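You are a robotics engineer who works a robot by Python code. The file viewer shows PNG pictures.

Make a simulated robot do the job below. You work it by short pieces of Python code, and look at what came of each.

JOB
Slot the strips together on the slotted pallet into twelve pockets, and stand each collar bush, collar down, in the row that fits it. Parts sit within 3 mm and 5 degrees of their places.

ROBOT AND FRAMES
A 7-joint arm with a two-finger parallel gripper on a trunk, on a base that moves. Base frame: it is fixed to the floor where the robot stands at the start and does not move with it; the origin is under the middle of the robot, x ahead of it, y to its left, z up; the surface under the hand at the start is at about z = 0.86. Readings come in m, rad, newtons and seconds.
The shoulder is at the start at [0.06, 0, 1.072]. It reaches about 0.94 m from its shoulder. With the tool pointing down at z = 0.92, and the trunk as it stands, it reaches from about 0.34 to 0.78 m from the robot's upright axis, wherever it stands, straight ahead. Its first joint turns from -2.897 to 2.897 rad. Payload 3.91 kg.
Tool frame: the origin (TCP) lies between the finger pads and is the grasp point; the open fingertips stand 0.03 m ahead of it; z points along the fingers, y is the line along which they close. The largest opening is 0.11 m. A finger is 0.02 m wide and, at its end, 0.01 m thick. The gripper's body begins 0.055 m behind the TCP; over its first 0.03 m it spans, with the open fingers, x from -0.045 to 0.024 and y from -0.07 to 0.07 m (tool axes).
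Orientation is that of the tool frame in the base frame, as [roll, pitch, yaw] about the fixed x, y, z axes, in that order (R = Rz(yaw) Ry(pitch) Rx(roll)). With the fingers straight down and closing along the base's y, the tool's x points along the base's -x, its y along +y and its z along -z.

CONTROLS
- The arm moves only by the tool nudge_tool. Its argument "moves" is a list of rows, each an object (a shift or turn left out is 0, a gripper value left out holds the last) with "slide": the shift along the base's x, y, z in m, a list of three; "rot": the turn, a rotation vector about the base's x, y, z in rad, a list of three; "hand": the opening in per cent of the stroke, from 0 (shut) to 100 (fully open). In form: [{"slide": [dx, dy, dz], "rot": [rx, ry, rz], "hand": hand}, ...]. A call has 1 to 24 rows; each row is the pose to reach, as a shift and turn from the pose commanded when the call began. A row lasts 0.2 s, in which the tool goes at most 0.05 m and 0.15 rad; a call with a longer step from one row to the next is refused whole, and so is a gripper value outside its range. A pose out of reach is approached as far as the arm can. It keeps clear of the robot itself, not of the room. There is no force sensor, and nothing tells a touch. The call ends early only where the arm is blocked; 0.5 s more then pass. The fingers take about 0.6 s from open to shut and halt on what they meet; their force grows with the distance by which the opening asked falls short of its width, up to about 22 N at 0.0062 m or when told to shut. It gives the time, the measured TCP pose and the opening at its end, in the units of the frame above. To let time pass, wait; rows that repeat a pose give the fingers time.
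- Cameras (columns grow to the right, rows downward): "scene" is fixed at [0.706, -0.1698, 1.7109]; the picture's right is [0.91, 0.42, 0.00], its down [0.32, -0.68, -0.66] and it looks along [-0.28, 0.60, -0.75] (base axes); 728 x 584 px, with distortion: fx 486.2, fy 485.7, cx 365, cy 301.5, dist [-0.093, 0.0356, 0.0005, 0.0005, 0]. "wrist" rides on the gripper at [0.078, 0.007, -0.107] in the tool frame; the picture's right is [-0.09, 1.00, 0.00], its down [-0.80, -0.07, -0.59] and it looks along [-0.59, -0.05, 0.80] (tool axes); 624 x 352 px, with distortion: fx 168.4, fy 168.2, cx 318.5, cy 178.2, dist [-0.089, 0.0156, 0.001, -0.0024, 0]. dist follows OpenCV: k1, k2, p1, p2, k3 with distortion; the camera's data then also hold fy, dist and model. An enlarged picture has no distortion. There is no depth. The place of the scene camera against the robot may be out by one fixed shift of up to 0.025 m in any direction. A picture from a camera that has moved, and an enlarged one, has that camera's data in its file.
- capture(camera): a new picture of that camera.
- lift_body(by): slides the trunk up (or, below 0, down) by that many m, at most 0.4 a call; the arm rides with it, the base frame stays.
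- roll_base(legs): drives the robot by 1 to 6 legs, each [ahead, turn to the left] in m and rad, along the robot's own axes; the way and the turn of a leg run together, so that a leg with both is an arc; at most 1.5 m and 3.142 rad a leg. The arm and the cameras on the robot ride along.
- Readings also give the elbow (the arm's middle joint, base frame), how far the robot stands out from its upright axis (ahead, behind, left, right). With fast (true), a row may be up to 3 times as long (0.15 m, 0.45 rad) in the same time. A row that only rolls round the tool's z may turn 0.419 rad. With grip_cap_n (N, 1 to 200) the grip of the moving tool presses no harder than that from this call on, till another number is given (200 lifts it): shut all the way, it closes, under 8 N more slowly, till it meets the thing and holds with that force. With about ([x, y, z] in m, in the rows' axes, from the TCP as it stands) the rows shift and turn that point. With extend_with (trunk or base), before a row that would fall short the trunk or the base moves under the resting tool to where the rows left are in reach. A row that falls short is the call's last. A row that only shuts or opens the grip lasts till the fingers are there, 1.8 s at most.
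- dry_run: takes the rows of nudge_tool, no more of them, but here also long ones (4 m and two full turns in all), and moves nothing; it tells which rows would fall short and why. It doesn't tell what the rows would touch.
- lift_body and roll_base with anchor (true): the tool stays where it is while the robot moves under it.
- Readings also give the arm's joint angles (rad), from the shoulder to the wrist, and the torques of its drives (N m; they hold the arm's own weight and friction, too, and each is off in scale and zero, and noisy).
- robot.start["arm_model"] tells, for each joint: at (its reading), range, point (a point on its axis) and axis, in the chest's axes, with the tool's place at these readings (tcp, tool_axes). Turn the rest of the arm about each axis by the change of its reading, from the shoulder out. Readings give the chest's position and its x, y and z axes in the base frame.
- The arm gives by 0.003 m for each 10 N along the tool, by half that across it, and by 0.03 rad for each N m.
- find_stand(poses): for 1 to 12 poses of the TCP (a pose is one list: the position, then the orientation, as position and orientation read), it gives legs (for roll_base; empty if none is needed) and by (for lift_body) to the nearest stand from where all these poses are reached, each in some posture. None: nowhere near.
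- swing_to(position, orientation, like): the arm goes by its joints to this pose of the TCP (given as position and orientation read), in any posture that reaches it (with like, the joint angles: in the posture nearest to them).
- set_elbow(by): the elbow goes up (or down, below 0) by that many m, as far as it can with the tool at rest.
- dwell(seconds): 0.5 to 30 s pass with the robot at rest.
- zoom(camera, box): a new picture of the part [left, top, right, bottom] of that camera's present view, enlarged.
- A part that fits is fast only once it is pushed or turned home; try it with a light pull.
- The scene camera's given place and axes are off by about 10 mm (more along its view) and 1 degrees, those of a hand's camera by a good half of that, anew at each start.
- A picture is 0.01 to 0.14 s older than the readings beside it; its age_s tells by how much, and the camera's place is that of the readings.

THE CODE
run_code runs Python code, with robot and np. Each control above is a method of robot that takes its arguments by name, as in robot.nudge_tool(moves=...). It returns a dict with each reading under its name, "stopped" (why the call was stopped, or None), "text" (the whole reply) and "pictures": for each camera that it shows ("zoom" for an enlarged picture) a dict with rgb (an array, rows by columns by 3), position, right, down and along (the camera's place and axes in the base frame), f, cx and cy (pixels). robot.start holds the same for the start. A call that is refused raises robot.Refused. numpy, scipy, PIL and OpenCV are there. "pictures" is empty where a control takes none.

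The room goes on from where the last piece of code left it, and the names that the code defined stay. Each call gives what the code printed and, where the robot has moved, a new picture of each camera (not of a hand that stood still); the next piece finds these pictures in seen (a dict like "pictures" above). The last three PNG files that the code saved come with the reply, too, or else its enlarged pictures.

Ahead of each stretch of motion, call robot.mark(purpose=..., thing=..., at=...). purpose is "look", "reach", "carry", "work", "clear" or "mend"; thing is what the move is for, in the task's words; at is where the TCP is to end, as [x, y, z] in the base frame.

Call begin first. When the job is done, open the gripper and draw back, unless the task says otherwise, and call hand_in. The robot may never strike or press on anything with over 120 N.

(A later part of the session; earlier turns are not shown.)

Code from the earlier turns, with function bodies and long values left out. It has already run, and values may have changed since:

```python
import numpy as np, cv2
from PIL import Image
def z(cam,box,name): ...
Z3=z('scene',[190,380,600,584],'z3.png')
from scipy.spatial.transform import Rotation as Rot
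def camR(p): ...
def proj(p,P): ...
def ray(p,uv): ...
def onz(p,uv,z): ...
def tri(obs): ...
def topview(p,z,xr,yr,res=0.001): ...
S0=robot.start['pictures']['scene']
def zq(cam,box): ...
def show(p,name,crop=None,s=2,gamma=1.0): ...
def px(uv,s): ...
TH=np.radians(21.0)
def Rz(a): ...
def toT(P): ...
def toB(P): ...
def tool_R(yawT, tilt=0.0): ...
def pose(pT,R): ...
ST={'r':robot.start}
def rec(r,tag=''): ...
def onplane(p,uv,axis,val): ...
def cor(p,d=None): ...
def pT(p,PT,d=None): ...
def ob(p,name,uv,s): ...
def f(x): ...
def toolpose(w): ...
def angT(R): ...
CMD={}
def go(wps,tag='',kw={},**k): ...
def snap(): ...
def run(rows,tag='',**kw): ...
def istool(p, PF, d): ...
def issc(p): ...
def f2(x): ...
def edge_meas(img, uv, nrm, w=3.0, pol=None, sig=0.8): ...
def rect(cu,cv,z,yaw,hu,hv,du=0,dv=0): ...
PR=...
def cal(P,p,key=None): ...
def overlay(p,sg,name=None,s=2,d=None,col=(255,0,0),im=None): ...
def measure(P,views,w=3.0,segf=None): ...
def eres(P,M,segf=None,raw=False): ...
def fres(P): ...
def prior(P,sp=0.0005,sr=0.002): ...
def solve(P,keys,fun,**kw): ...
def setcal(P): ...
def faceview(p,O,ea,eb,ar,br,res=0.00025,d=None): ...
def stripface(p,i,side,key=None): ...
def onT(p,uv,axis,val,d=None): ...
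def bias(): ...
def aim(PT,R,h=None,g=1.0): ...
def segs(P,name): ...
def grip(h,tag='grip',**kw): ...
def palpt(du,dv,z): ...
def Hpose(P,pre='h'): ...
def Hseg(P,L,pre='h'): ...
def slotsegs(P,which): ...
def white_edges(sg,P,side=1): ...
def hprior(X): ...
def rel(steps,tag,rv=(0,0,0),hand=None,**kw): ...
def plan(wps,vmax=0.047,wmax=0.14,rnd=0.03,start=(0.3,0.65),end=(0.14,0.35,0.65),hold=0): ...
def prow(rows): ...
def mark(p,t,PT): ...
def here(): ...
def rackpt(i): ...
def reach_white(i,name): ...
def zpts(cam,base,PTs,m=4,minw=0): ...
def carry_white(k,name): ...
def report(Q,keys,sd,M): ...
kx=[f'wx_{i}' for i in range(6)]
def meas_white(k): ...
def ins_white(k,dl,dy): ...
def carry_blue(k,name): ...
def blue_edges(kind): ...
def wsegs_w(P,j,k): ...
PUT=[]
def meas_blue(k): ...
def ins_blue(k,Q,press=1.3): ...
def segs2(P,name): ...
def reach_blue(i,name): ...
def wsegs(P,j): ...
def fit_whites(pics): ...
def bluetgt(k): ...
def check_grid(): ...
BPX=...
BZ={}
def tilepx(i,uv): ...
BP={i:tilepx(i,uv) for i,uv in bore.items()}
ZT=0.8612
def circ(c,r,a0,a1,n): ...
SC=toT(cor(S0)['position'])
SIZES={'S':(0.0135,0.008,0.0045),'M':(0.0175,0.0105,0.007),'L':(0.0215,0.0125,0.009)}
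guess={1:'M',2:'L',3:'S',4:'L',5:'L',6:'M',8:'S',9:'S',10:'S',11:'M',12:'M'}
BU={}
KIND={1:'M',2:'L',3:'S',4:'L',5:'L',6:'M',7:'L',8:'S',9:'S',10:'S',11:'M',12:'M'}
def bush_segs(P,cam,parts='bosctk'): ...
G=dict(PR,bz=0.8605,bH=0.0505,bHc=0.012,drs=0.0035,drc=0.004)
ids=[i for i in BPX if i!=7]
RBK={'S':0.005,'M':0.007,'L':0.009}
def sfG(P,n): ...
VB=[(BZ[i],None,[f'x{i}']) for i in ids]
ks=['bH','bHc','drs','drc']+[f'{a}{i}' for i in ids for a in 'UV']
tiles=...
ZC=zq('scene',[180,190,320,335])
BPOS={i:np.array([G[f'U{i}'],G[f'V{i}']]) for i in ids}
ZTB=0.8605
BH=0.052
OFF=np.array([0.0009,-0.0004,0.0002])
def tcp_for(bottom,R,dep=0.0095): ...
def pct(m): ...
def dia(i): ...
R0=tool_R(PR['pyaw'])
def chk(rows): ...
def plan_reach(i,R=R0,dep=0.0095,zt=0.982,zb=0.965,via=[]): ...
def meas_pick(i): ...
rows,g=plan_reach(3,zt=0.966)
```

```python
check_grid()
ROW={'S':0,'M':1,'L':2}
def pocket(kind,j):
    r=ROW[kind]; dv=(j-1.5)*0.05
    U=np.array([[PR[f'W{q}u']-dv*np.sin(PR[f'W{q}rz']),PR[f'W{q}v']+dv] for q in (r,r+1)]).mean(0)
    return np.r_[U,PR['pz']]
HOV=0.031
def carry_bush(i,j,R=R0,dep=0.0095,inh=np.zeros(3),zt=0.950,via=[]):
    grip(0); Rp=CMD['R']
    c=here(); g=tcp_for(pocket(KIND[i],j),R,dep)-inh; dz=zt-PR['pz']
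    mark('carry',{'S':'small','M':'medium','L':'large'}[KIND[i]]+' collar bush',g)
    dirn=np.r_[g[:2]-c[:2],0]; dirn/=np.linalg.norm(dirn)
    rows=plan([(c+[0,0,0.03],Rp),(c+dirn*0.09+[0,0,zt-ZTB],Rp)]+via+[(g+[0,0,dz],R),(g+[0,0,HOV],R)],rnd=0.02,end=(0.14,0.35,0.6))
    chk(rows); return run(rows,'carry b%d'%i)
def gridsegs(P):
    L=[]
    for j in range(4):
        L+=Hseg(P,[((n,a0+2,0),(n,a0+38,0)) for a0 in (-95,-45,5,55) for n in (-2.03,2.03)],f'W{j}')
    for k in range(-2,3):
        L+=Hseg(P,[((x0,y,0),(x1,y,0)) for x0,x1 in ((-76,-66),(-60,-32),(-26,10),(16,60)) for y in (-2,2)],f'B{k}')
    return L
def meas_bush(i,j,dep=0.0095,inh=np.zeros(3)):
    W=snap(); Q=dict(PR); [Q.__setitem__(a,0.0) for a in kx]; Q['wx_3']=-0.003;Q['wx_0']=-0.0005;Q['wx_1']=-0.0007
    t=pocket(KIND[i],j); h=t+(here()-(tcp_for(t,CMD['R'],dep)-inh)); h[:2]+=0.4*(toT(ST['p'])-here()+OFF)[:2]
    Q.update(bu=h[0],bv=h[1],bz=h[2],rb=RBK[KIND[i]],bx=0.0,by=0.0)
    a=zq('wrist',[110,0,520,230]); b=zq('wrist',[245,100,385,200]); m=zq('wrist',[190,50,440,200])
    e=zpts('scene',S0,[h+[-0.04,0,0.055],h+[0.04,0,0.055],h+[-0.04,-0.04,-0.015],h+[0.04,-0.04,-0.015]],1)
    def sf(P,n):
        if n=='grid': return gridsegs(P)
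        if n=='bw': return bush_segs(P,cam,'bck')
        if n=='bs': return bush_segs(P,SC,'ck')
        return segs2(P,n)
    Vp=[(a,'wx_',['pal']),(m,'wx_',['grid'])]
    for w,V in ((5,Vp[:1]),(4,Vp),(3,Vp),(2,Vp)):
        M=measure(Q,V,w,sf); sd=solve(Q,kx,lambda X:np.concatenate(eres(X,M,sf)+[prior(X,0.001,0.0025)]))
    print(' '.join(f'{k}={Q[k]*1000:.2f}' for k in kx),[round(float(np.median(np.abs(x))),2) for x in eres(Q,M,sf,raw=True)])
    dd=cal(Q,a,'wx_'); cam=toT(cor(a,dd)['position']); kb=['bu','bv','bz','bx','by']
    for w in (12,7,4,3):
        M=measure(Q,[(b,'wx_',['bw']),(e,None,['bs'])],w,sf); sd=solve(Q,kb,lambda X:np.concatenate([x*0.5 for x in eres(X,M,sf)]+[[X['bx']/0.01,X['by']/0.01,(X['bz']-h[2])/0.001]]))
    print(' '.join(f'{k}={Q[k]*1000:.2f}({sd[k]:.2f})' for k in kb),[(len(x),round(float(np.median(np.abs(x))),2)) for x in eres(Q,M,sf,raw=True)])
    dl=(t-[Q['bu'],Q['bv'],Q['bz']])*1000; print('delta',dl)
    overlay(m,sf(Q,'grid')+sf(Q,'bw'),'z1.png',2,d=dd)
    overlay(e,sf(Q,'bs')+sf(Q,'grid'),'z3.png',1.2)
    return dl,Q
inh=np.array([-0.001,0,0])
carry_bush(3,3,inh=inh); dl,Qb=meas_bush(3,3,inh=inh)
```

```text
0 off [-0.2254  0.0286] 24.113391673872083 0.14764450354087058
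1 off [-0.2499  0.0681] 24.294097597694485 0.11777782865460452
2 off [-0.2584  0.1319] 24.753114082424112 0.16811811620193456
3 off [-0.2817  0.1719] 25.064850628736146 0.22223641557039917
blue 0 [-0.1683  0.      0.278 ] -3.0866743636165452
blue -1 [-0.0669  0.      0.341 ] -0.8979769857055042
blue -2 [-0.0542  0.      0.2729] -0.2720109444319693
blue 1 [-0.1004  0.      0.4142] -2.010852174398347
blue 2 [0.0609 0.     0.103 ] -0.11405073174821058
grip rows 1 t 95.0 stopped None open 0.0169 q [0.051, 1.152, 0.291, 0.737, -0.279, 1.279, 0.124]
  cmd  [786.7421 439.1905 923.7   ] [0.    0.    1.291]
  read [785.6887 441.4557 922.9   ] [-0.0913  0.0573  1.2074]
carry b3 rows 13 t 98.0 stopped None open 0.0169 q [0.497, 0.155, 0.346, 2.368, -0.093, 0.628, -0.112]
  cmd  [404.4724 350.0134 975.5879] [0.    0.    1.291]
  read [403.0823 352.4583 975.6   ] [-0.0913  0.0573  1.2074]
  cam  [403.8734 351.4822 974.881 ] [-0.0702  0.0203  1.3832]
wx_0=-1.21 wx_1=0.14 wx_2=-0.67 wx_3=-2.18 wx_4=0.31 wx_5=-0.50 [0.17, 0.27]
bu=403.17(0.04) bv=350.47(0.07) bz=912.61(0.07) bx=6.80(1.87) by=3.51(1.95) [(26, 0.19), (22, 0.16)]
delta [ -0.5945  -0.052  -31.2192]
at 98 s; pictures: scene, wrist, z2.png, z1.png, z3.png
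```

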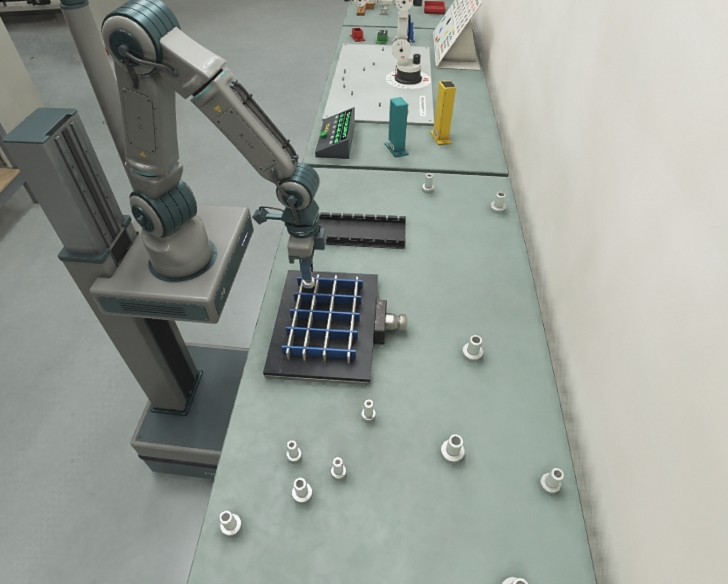

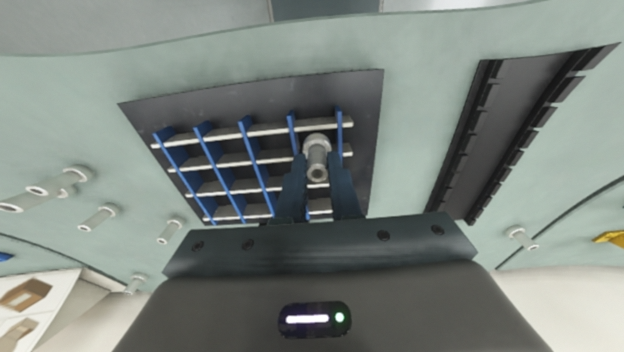

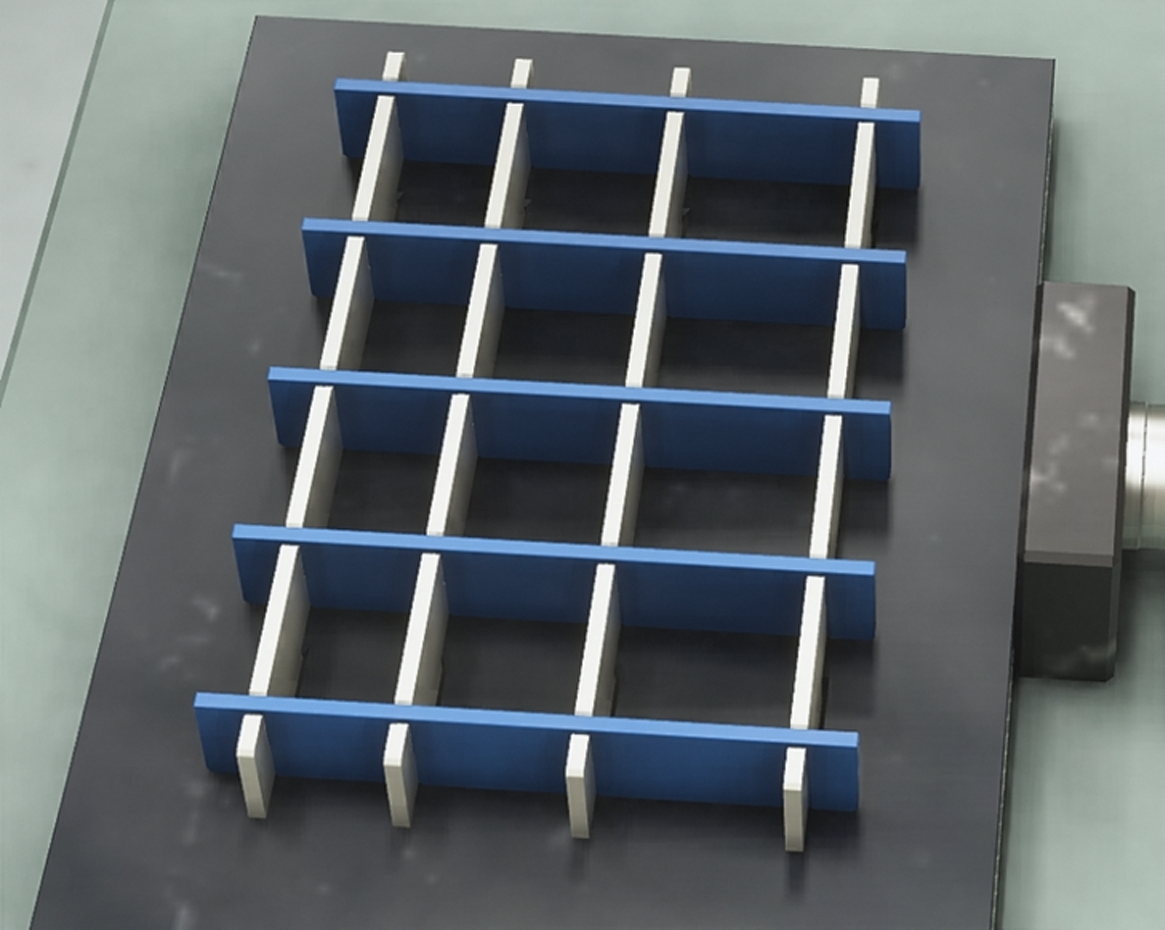

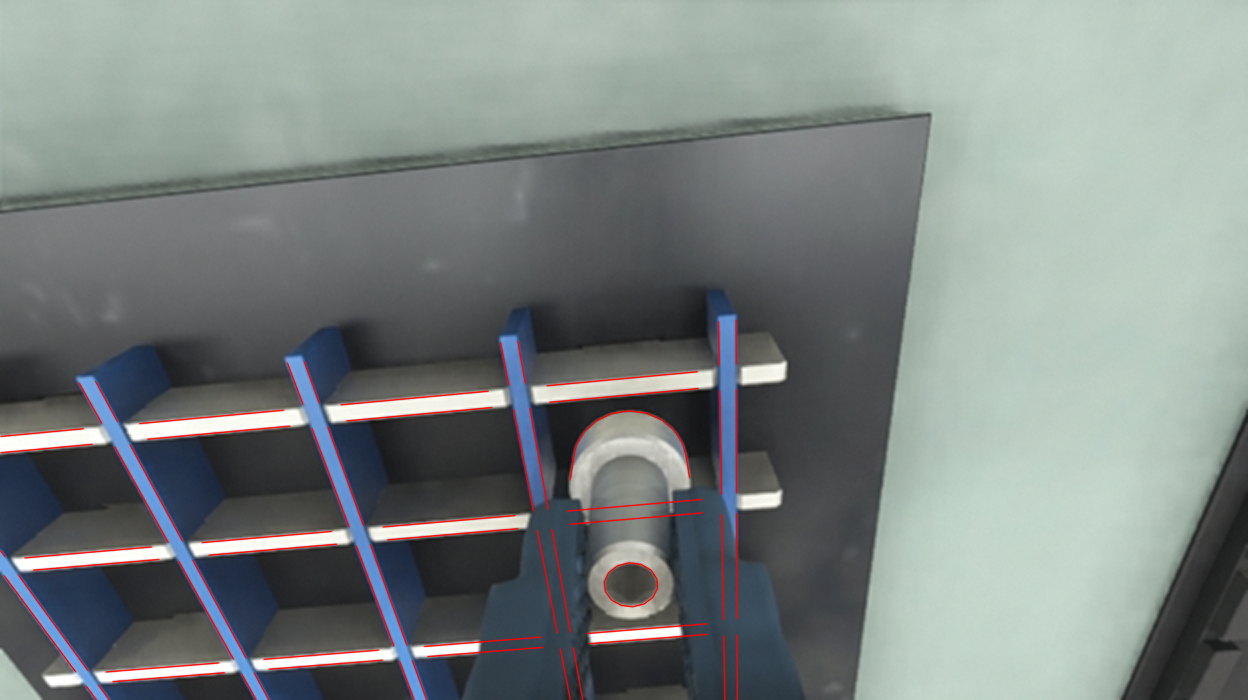

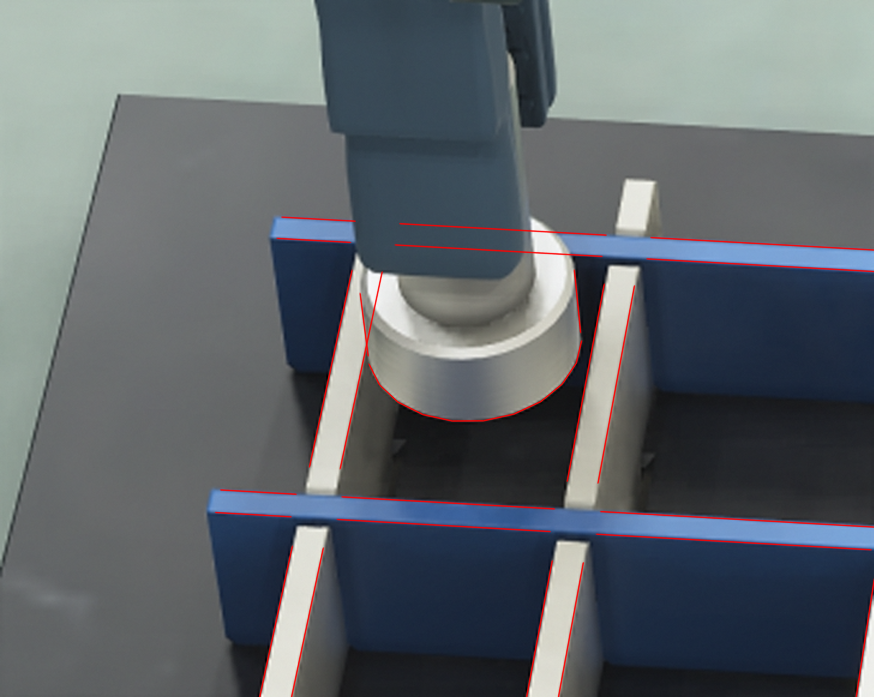

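```python
def ins_bush(i,j,dl,Q,press=0.6):
    z=dl[2]-press; b0=zq('wrist',[280,140,356,200]); z0=ST['r']['position'][2]
    r=rel([(dl[0],dl[1],z*f) for f in (0.07,0.2,0.48,0.8,1.0)],'ins')
    b1=zq('wrist',[280,140,356,200])
    cam0=toT(cor(b0)['position']); P=dict(Q); sf=lambda P,n:bush_segs(P,cam0,'b'); b1c=dict(b0,rgb=b1['rgb']); out=[]
    for pic in (b0,b1c):
        for w in (14,7,3):
            M=measure(P,[(pic,'wx_',['b'])],w,sf); solve(P,['bz','bv'],lambda X:np.concatenate(eres(X,M,sf))*0.3)
        out.append([P['bz'],P['bv']])
    slip=(np.array(out[1])-out[0])*1000; went=(r['position'][2]-z0)*1000
    print('slip z,v',slip,'went',went,'asked',z,r['joint torques'])
    t=pocket(KIND[i],j); e=zpts('scene',S0,[t+[-0.04,0,0.075],t+[0.04,0,0.075],t+[-0.04,-0.04,0.0],t+[0.04,-0.04,0.0]],1)
    P=dict(PR,bu=t[0],bv=t[1],bz=t[2],rb=RBK[KIND[i]]); overlay(e,circ(t+[0,0,0.013],2*P['rb']+0.004,0,2*np.pi,24),'z3.png',1.2)
    return r['stopped'] is None and abs(slip[0])<1.2 and abs(went-dl[2])<2.6
ok=ins_bush(3,3,dl,Qb); print(ok)
```

```text
ins rows 5 t 99.3 stopped None open 0.0169 q [0.471, 0.232, 0.321, 2.4, -0.148, 0.524, -0.058]
  cmd  [403.8779 349.9613 943.7687] [0.    0.    1.291]
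  read [400.1467 351.2287 943.8   ] [-0.0913 -0.0573  1.2074]
slip z,v [0.013  0.0087] went -31.80000000000005 asked -31.81917000172736 [-0.23, -9.76, 0.55, -4.7, -0.1, -0.05, 0.09]
True
at 99 s; pictures: scene, wrist, z3.png
```

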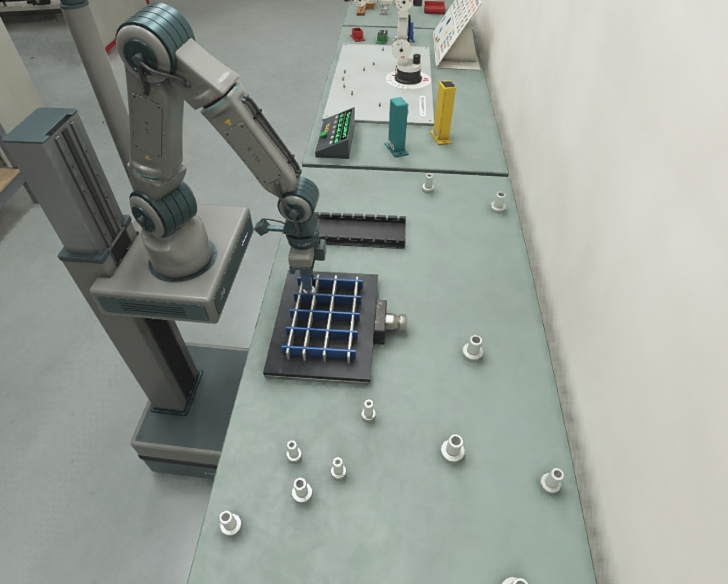

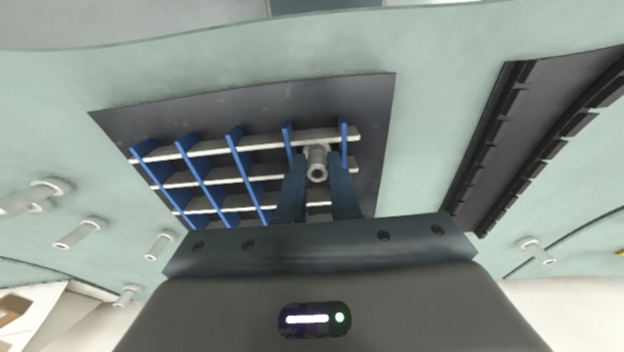

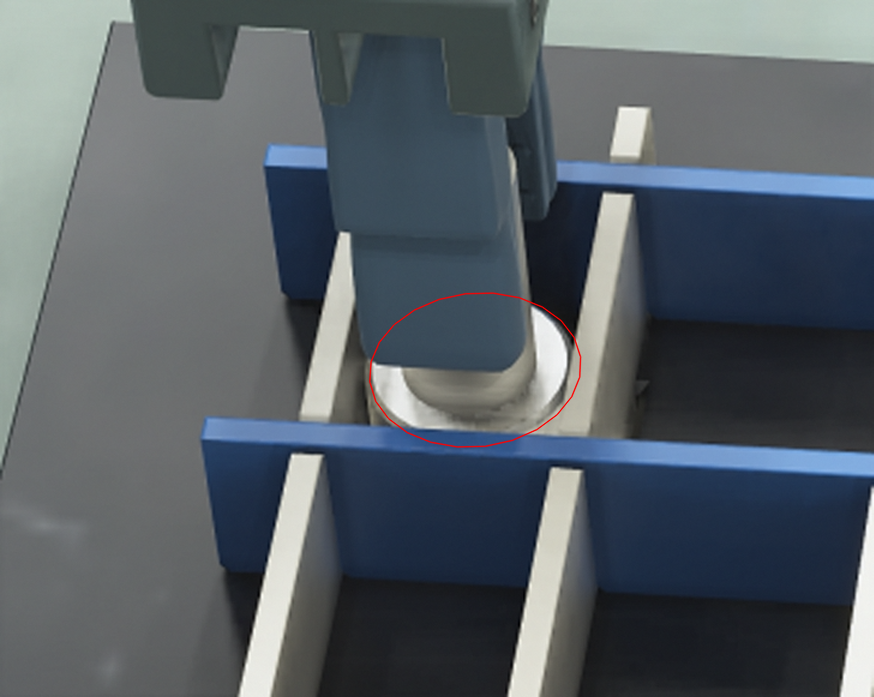

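```python
DONE={}
def check_bush(i,save=None):
    j=DONE[i]; t=pocket(KIND[i],j)
    e=zpts('scene',S0,[t+[-0.035,0.02,0.06],t+[0.035,0.02,0.06],t+[-0.035,-0.03,0.01],t+[0.035,-0.03,0.01]],1)
    P=dict(PR,bu=t[0],bv=t[1],bz=t[2],rb=RBK[KIND[i]]); sf=lambda P,n:bush_segs(P,SC,'b')
    for w in (12,7,3):
        M=measure(P,[(e,None,['b'])],w,sf); solve(P,['bu','bv'],lambda X:np.concatenate(eres(X,M,sf))*0.3)
    print('placed',i,KIND[i],j,'top off',(np.array([P['bu'],P['bv']])-t[:2])*1000,np.median(np.abs(eres(P,M,sf,raw=True)[0])))
    return overlay(e,bush_segs(P,SC,'bos'),save,1)
NAME={'S':'small collar bush','M':'medium collar bush','L':'large collar bush'}
def release(i,j):
    DONE[i]=j; mark('clear',NAME[KIND[i]],here()); grip(pct(dia(i)+0.009),'open')
def reach(i,**k):
    rows,g=plan_reach(i,**k); chk(rows); mark('reach',NAME[KIND[i]],g); run(rows,'reach b%d'%i); return meas_pick(i)
release(3,3); o=reach(8)
_=check_bush(3,'z2.png')
```

```text
open rows 1 t 99.8 stopped None open 0.0262 q [0.469, 0.234, 0.319, 2.402, -0.152, 0.522, -0.056]
  cmd  [403.8779 349.9613 943.7687] [0.    0.    1.291]
  read [400.8002 350.9779 944.1   ] [-0.0913  0.0573  1.2074]
reach b8 rows 12 t 102.7 stopped None open 0.0299 q [0.752, 0.813, 0.211, 1.412, -0.195, 0.937, -0.518]
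  cmd  [568.0481  56.2684 923.7   ] [0.    0.    1.291]
  read [567.2213  57.3342 922.9   ] [-0.1485  0.2292  1.2647]
  cam  [566.1562  56.4099 923.9028] [-0.0688  0.1519  1.4405]
bush seen at 566.096980297111 58.16979794965818 map [567.1481  56.6684] in tool [-0.0404  1.786  20.9006] res 0.39375333258397405
placed 3 S 3 top off [-0.8522  2.0585] 0.8866438463244949
at 103 s; pictures: scene, wrist, z1.png, z2.png
```

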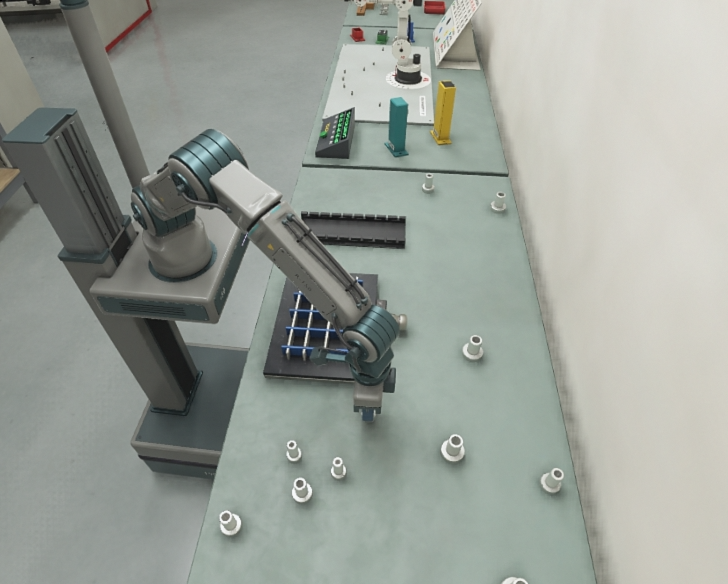

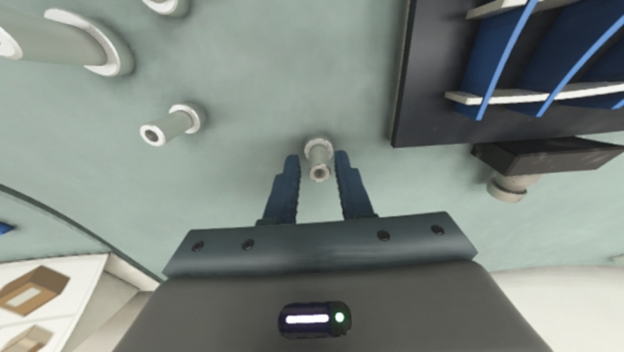

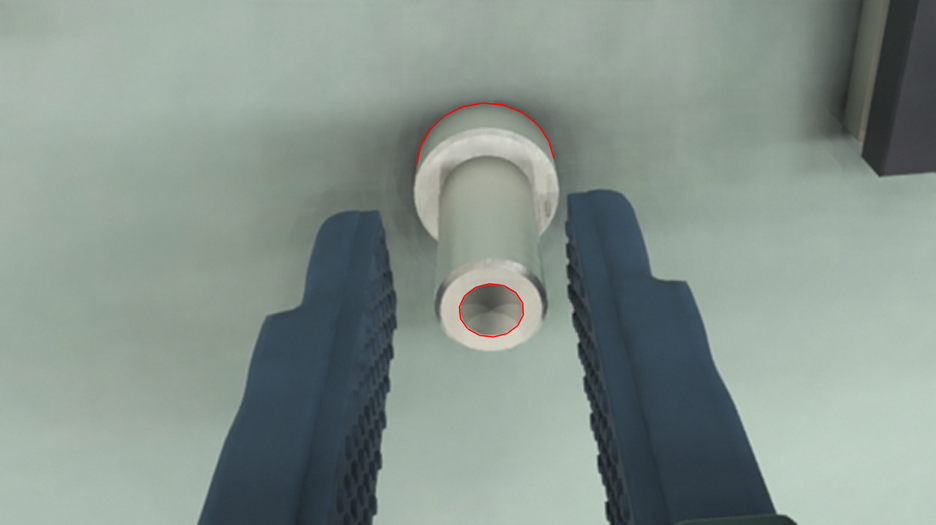

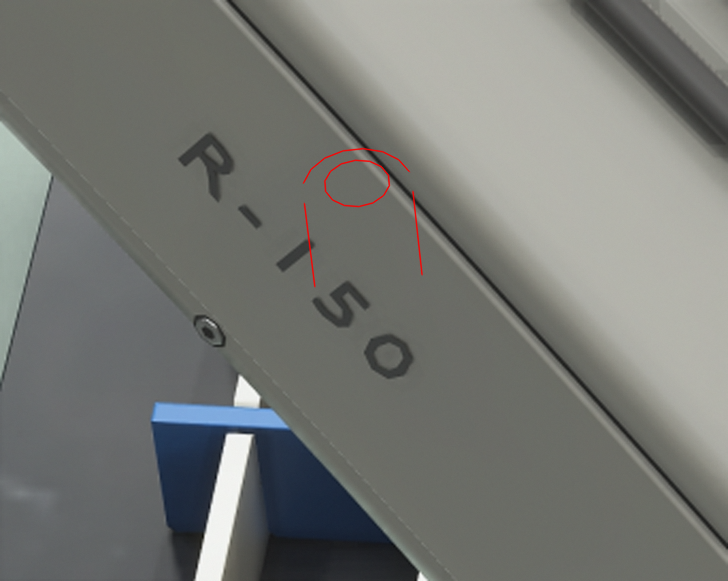

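```python
for i in BPOS:
    if i not in (3,8): BPOS[i]=BPOS[i]+[-0.0003,0.0013]
inh=np.array([0.0,0,0])
carry_bush(8,2,inh=inh); dl,Qb=meas_bush(8,2,inh=inh)
```

```text
grip rows 1 t 103.2 stopped None open 0.017 q [0.752, 0.813, 0.211, 1.412, -0.195, 0.937, -0.518]
  cmd  [568.0481  56.2684 923.7   ] [0.    0.    1.291]
  read [566.4537  56.4506 923.    ] [-0.1485  0.2292  1.2647]
carry b8 rows 11 t 105.9 stopped None open 0.017 q [0.627, 0.185, 0.337, 2.334, -0.106, 0.639, -0.239]
  cmd  [404.6825 300.0134 975.5879] [0.    0.    1.291]
  read [403.6536 302.3237 975.4   ] [-0.1485  0.2292  1.2647]
  cam  [403.748  302.4855 974.7404] [-0.113   0.2021  1.3183]
wx_0=-1.12 wx_1=-0.18 wx_2=-0.53 wx_3=-0.36 wx_4=0.98 wx_5=-0.11 [0.38, 0.24]
bu=403.27(0.04) bv=301.76(0.08) bz=911.86(0.07) bx=8.12(1.93) by=0.01(1.98) [(26, 0.21), (23, 0.14)]
delta [  0.5102  -1.3473 -30.4702]
at 106 s; pictures: scene, wrist, z1.png, z3.png
```

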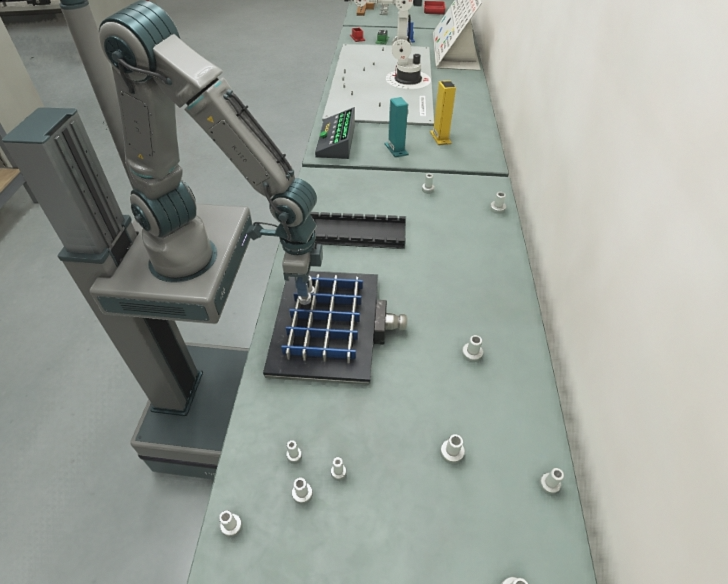

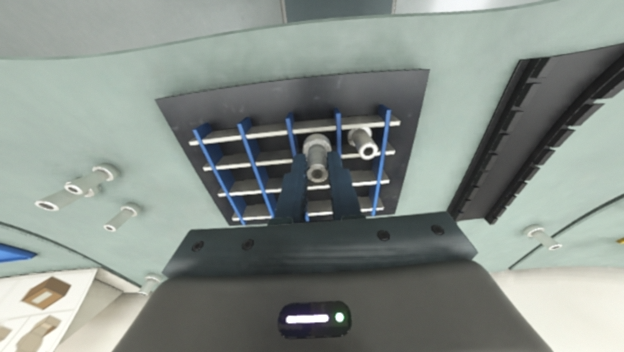

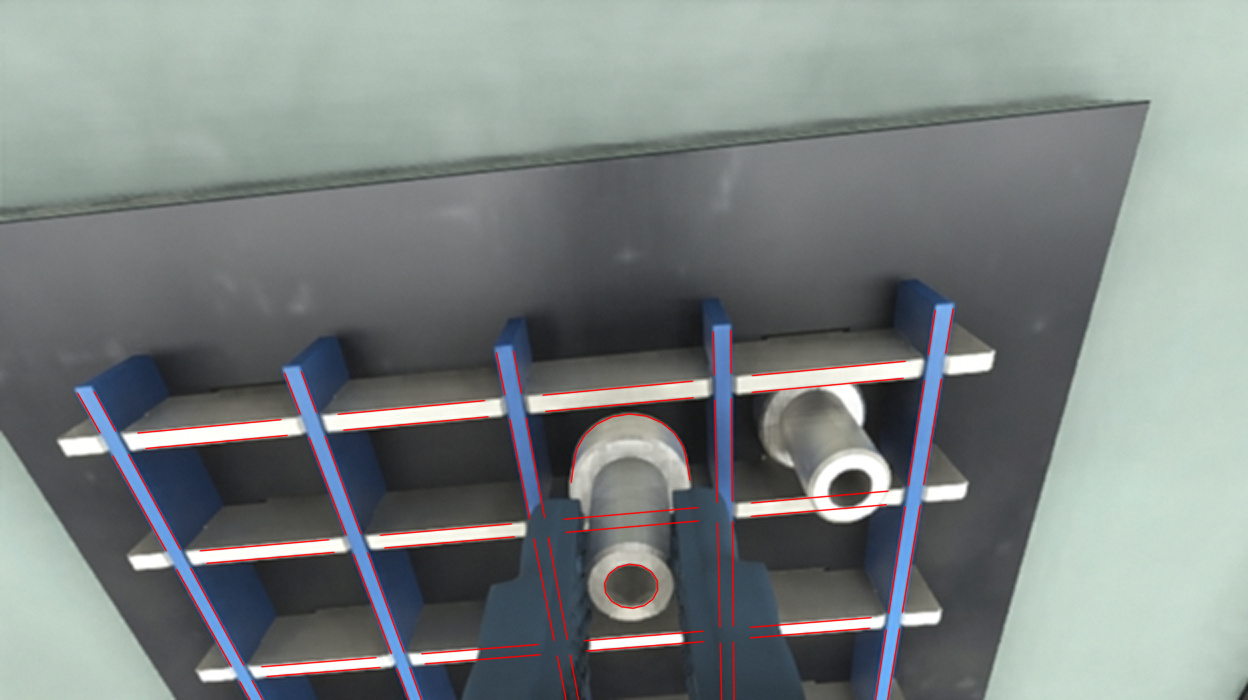

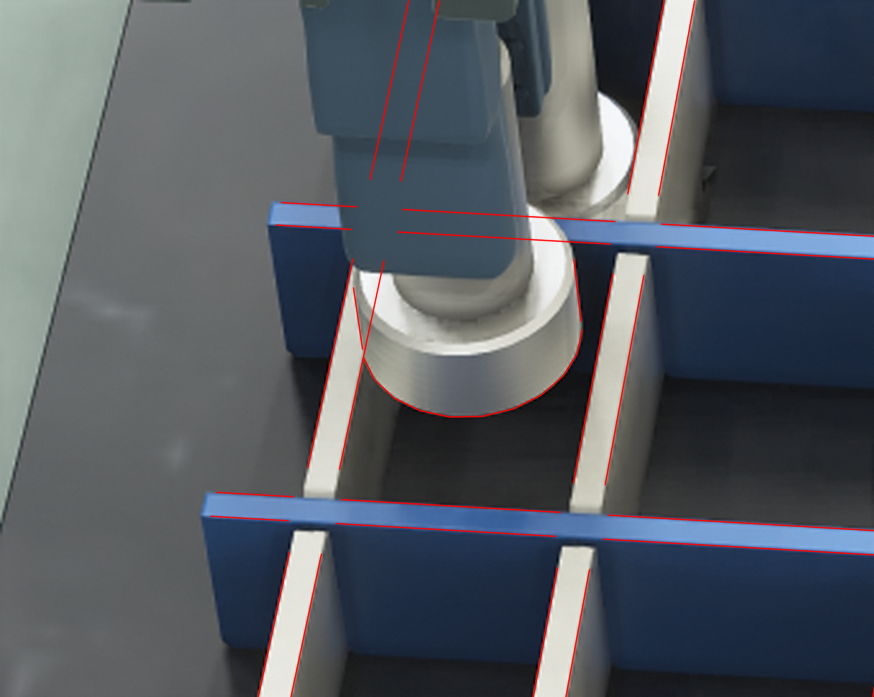

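```python
def check_w(Q,ids=None):
    for i in (ids or DONE):
        t=pocket(KIND[i],DONE[i]); dd=cal(Q,ST['w'],'wx_')
        uv=pT(ST['w'],t+[0,0,BH],dd)
        if not(30<uv[0]<594 and 20<uv[1]<205) or (abs(uv[0]-318)<42 and uv[1]>150): continue
        b=zq('wrist',[uv[0]-30,uv[1]-18,uv[0]+30,uv[1]+18]); cam=toT(cor(b,dd)['position'])
        P=dict(Q,bu=t[0],bv=t[1],bz=t[2],rb=RBK[KIND[i]],bx=0,by=0); sf=lambda P,n:bush_segs(P,cam,'b')
        for w in (16,8,4):
            M=measure(P,[(b,'wx_',['b'])],w,sf); solve(P,['bu','bv'],lambda X:np.concatenate(eres(X,M,sf))*0.3)
        print('placed',i,KIND[i],DONE[i],'top off',(np.array([P['bu'],P['bv']])-t[:2])*1000,round(float(np.median(np.abs(eres(P,M,sf,raw=True)[0]))),2))
check_w(Qb)
def step(i,j,nxt,jn,**k):
    global dl,Qb,inh
    if not ins_bush(i,j,dl,Qb): print('CHECK SEAT'); return
    release(i,j); o=reach(nxt,**k)
    if abs(o[0])>0.004 or abs(o[1])>0.0035: print('CHECK PICK'); return
    inh=np.array([-0.6*o[0],0,0]); carry_bush(nxt,jn,inh=inh); dl,Qb=meas_bush(nxt,jn,inh=inh); check_w(Qb)
step(8,2,9,1)
```

```text
placed 3 S 3 top off [-0.5863  0.1505] 0.09
ins rows 5 t 107.1 stopped None open 0.017 q [0.602, 0.264, 0.311, 2.351, -0.159, 0.548, -0.195]
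  cmd  [405.1927 298.6661 944.5177] [0.    0.    1.291]
  read [403.993  299.3013 944.8   ] [-0.1485  0.2292  1.2647]
slip z,v [0.008  0.0202] went -30.600000000000072 asked -31.07020417003077 [0.06, -10.15, 0.73, -4.77, -0.03, -0.16, 0.06]
open rows 1 t 107.7 stopped None open 0.026 q [0.6, 0.264, 0.309, 2.353, -0.161, 0.546, -0.195]
  cmd  [405.1927 298.6661 944.5177] [0.    0.    1.291]
  read [403.8997 299.3371 944.7   ] [-0.2058  0.2292  1.2647]
reach b9 rows 13 t 110.8 stopped None open 0.0302 q [0.92, 0.93, 0.202, 1.178, -0.187, 1.049, -0.737]
  cmd  [524.3436 -62.3471 923.7   ] [0.    0.    1.291]
  read [522.578  -62.3141 924.3   ] [-0.034  -0.0573  1.4939]
  cam  [523.0525 -62.9442 922.4089] [-0.1173 -0.0697  1.4037]
Traceback (most recent call last):
  File "code54", line 22, in meas_pick
    M=measure(P,[(b,None,['x'])],w,sf); solve(P,['bu','bv'],lambda X:np.concatenate(eres(X,M,sf))*0.3)
                                        ~~~~~^^^^^^^^^^^^^^^^^^^^^^^^^^^^^^^^^^^^^^^^^^^^^^^^^^^^^^^^^
  File "code18", line 47, in solve
    s=least_squares(g,np.zeros(len(keys)),loss='cauchy',f_scale=2.0,diff_step=None,max_nfev=25,**kw)
  File "code18", line 46, in g
    Q=dict(P);Q.update(zip(keys,x0+x*1e-3)); return fun(Q)
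                                                    ~~~^^^
  File "code54", line 22, in <lambda>
    M=measure(P,[(b,None,['x'])],w,sf); solve(P,['bu','bv'],lambda X:np.concatenate(eres(X,M,sf))*0.3)
                                                                     ~~~~~~~~~~~~~~^^^^^^^^^^^^^^
ValueError: need at least one array to concatenate
at 111 s; pictures: scene, wrist, z3.png
```

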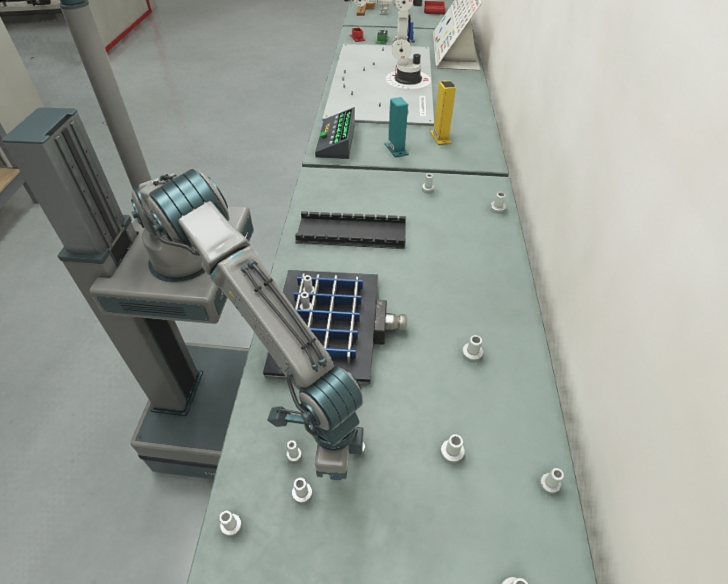

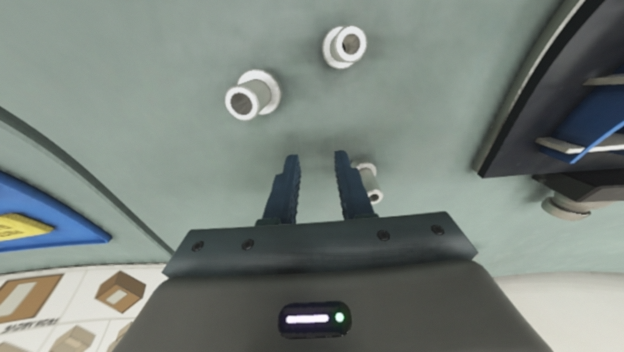

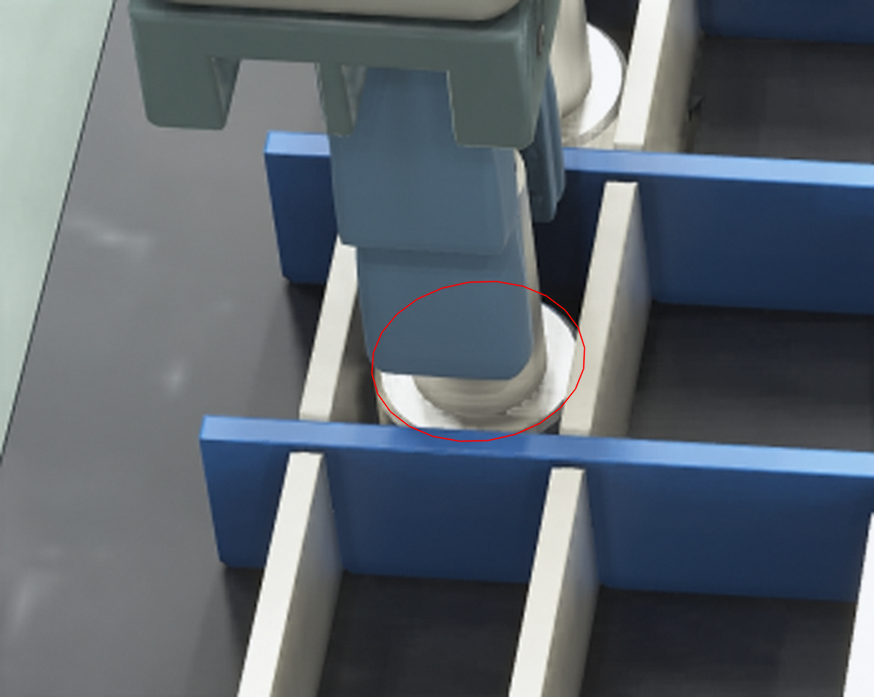

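```python
W=snap()
b=zq('wrist',[330,145,420,215]);show(b,'z1.png',s=1.5)
e=zq('scene',[270,410,400,515]);show(e,'z2.png',s=1.5)
print(toT(onz(cor(W),[(375,197)],0.9125)),toT(onz(cor(W),[(241,103),(351,43)],0.9125)),BPOS[11],BPOS[10])
_=check_bush(8,'z3.png');_=check_bush(3)
```

```text
cam  [523.0525 -62.9442 922.4089] [-0.1173 -0.0697  1.4037]
[[ 0.5512 -0.0129  0.9125]] [[ 0.4648 -0.1064  0.9125]
 [ 0.4387 -0.0394  0.9125]] [ 0.4649 -0.1067] [ 0.4382 -0.0386]
placed 8 S 2 top off [ 0.6387 -1.4795] 0.13996288021640188
placed 3 S 3 top off [-0.6935 -0.0602] 0.07214815890742418
at 111 s; pictures: z1.png, z2.png, z3.png
```

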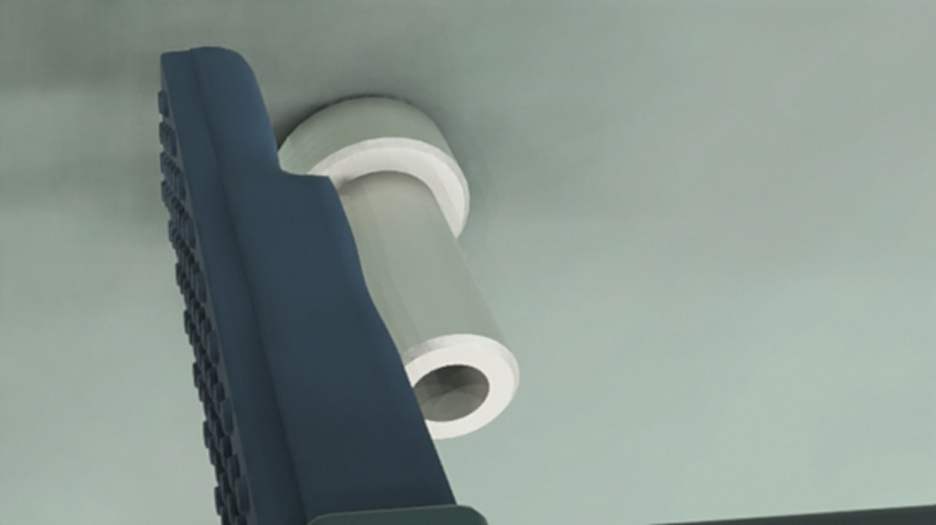

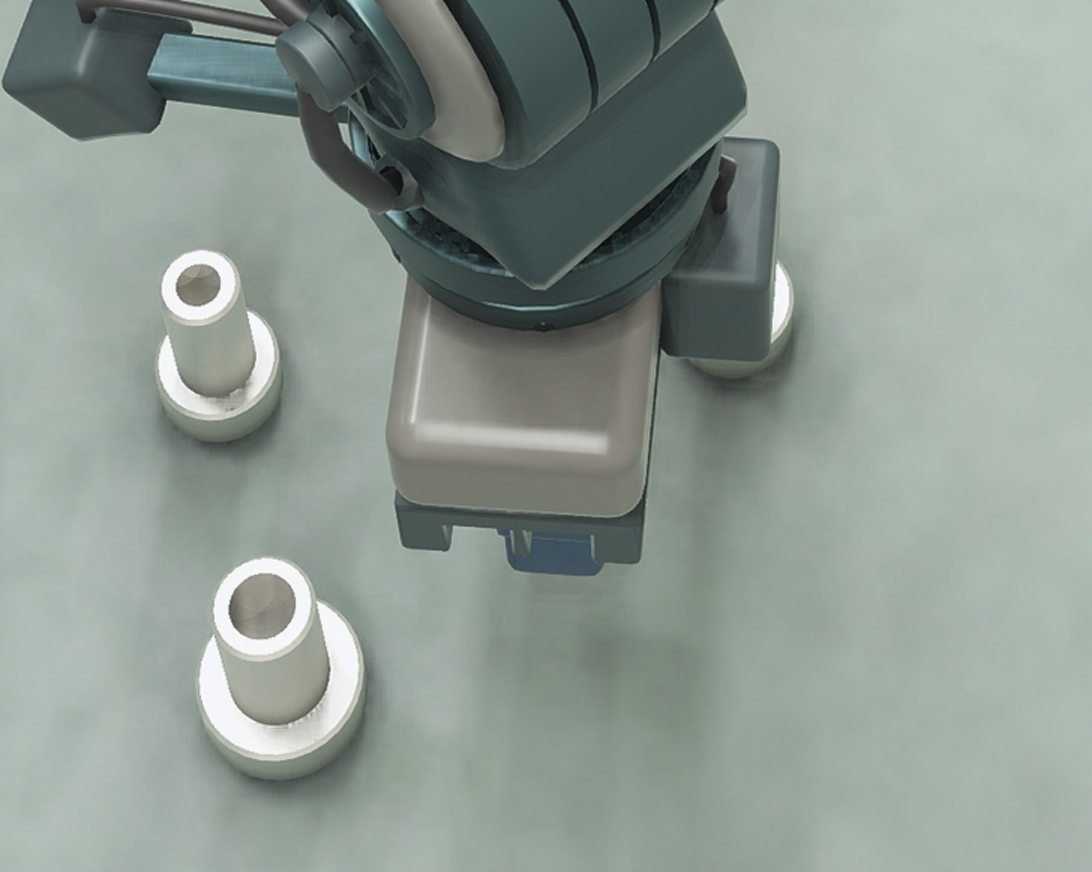

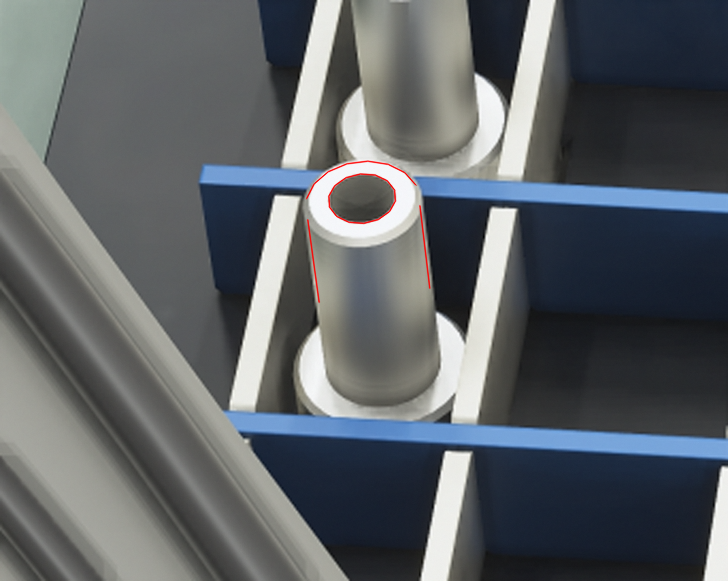

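```python
P=dict(PR,bu=0.5512,bv=-0.0129,bz=ZTB,rb=0.005); cam=toT(cor(b)['position']); sf=lambda P,n:bush_segs(P,cam,'bc')
for w in (14,8,4,3):
    M=measure(P,[(b,None,['x'])],w,sf); solve(P,['bu','bv'],lambda X:np.concatenate(eres(X,M,sf))*0.3)
print(P['bu'],P['bv'],np.median(np.abs(eres(P,M,sf,raw=True)[0])))
BPOS[9]=np.array([P['bu'],P['bv']]); assert np.linalg.norm(BPOS[9]-[0.5512,-0.0129])<0.003
rows,g=plan_reach(9,zt=0.962,zb=0.962); prow(rows); chk(rows)
mark('mend','small collar bush',g); run(rows,'mend b9'); o=meas_pick(9)
```

```text
0.5522522010921299 -0.013907563441696226 0.5624034211421294
[524.3436 -62.3471 937.2685] [0. 0. 0.] 28.2
[526.961  -57.9824 957.2716] [ 0.  0. -0.] 28.2
[546.3005 -25.733  961.3365] [ 0.  0. -0.] 28.2
[553.1522 -14.3076 942.696 ] [ 0.  0. -0.] 28.2
[553.1522 -14.3076 929.1274] [ 0.  0. -0.] 28.2
[553.1522 -14.3076 923.7   ] [ 0.  0. -0.] 28.2
mend b9 rows 6 t 112.4 stopped None open 0.0302 q [0.848, 0.894, 0.222, 1.25, -0.202, 1.016, -0.634]
  cmd  [553.1522 -14.3076 923.7   ] [0.    0.    1.291]
  read [553.0019 -13.473  923.9   ] [-0.034  -0.0573  1.4939]
  cam  [553.8535 -13.3517 923.4883] [-0.0601 -0.2067  1.4348]
bush seen at 553.930932175683 -12.018979899611814 map [552.2522 -13.9076] in tool [-0.0368  1.3519 20.4872] res 0.5061613806608092
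at 112 s; pictures: scene, wrist, z1.png
```

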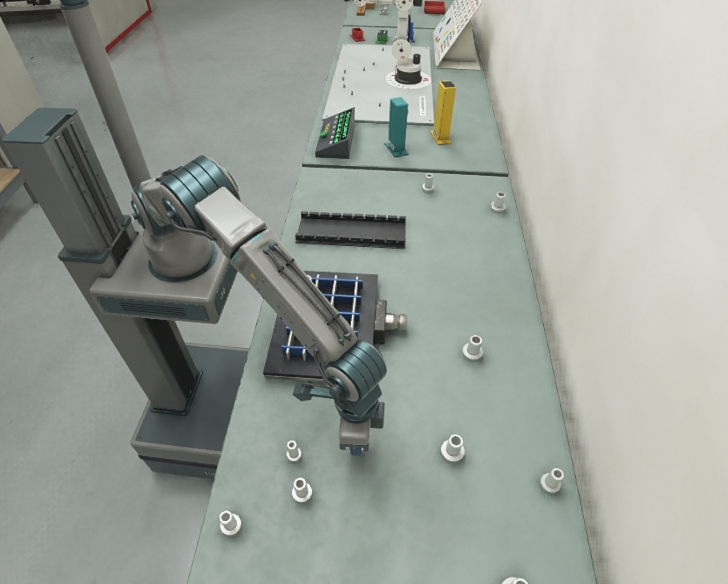

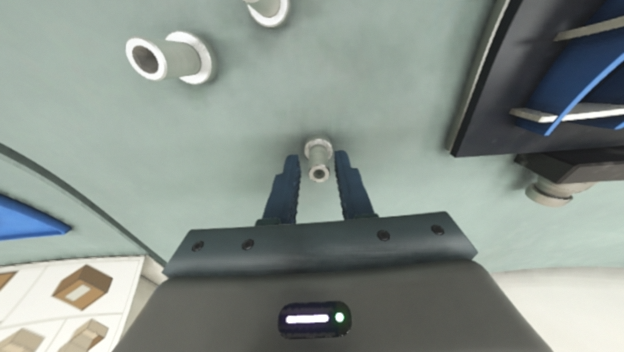

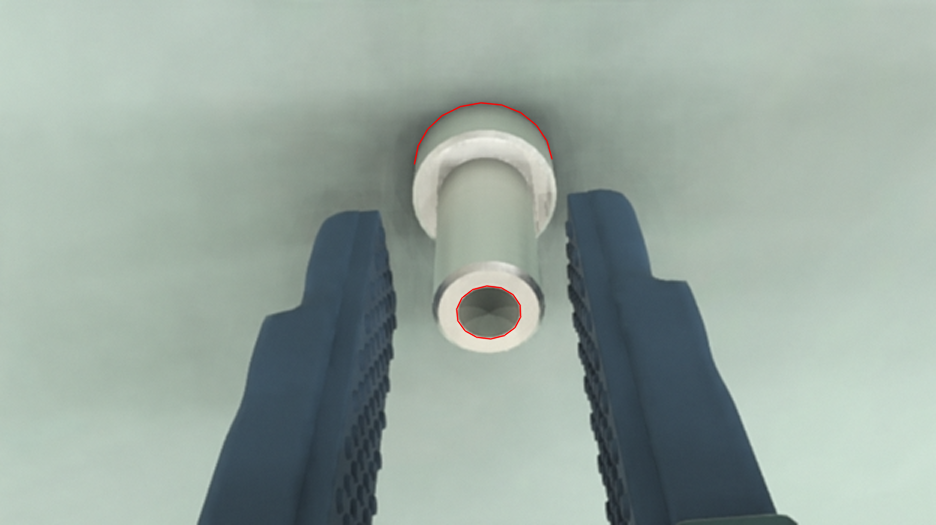

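```python
AE=[]
def armerr(Q):
    W=ST['w']; c0=cor(W); c1=cor(W,cal(Q,W,'wx_'))
    loc=np.array([0,0,0.05]); X0=ST['p']+ST['R']@loc
    X1=c1['position']+camR(c1).T@(camR(c0)@(X0-c0['position']))
    return toT(X1-(CMD['p']+CMD['R']@loc))*1000
inh=np.zeros(3); carry_bush(9,1,inh=inh); dl,Qb=meas_bush(9,1,inh=inh); check_w(Qb)
AE.append(armerr(Qb)); print('arm err',AE[-1])
```

```text
grip rows 1 t 113.0 stopped None open 0.0171 q [0.848, 0.894, 0.222, 1.25, -0.202, 1.018, -0.634]
  cmd  [553.1522 -14.3076 923.7   ] [0.    0.    1.291]
  read [552.966  -13.5664 924.    ] [-0.034  -0.0573  1.4939]
carry b9 rows 11 t 115.5 stopped None open 0.0171 q [0.717, 0.225, 0.295, 2.269, -0.105, 0.661, -0.375]
  cmd  [405.8926 250.0134 975.5879] [0.    0.    1.291]
  read [404.2174 252.7275 975.3   ] [0.2058 0.1146 1.322 ]
  cam  [405.1326 251.0893 974.537 ] [0.063  0.1148 1.3551]
wx_0=-0.52 wx_1=0.58 wx_2=-0.48 wx_3=0.53 wx_4=2.04 wx_5=0.02 [0.5, 0.21]
bu=405.79(0.04) bv=250.57(0.07) bz=910.92(0.07) bx=-6.20(1.86) by=5.98(2.01) [(26, 0.2), (24, 0.15)]
delta [ -0.8014  -0.1533 -29.5288]
placed 3 S 3 top off [-0.5316  0.1282] 0.24
placed 8 S 2 top off [ 0.8576 -1.3331] 0.07
arm err [-0.7692  0.9452 -0.3638]
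at 116 s; pictures: scene, wrist, z1.png, z3.png
```

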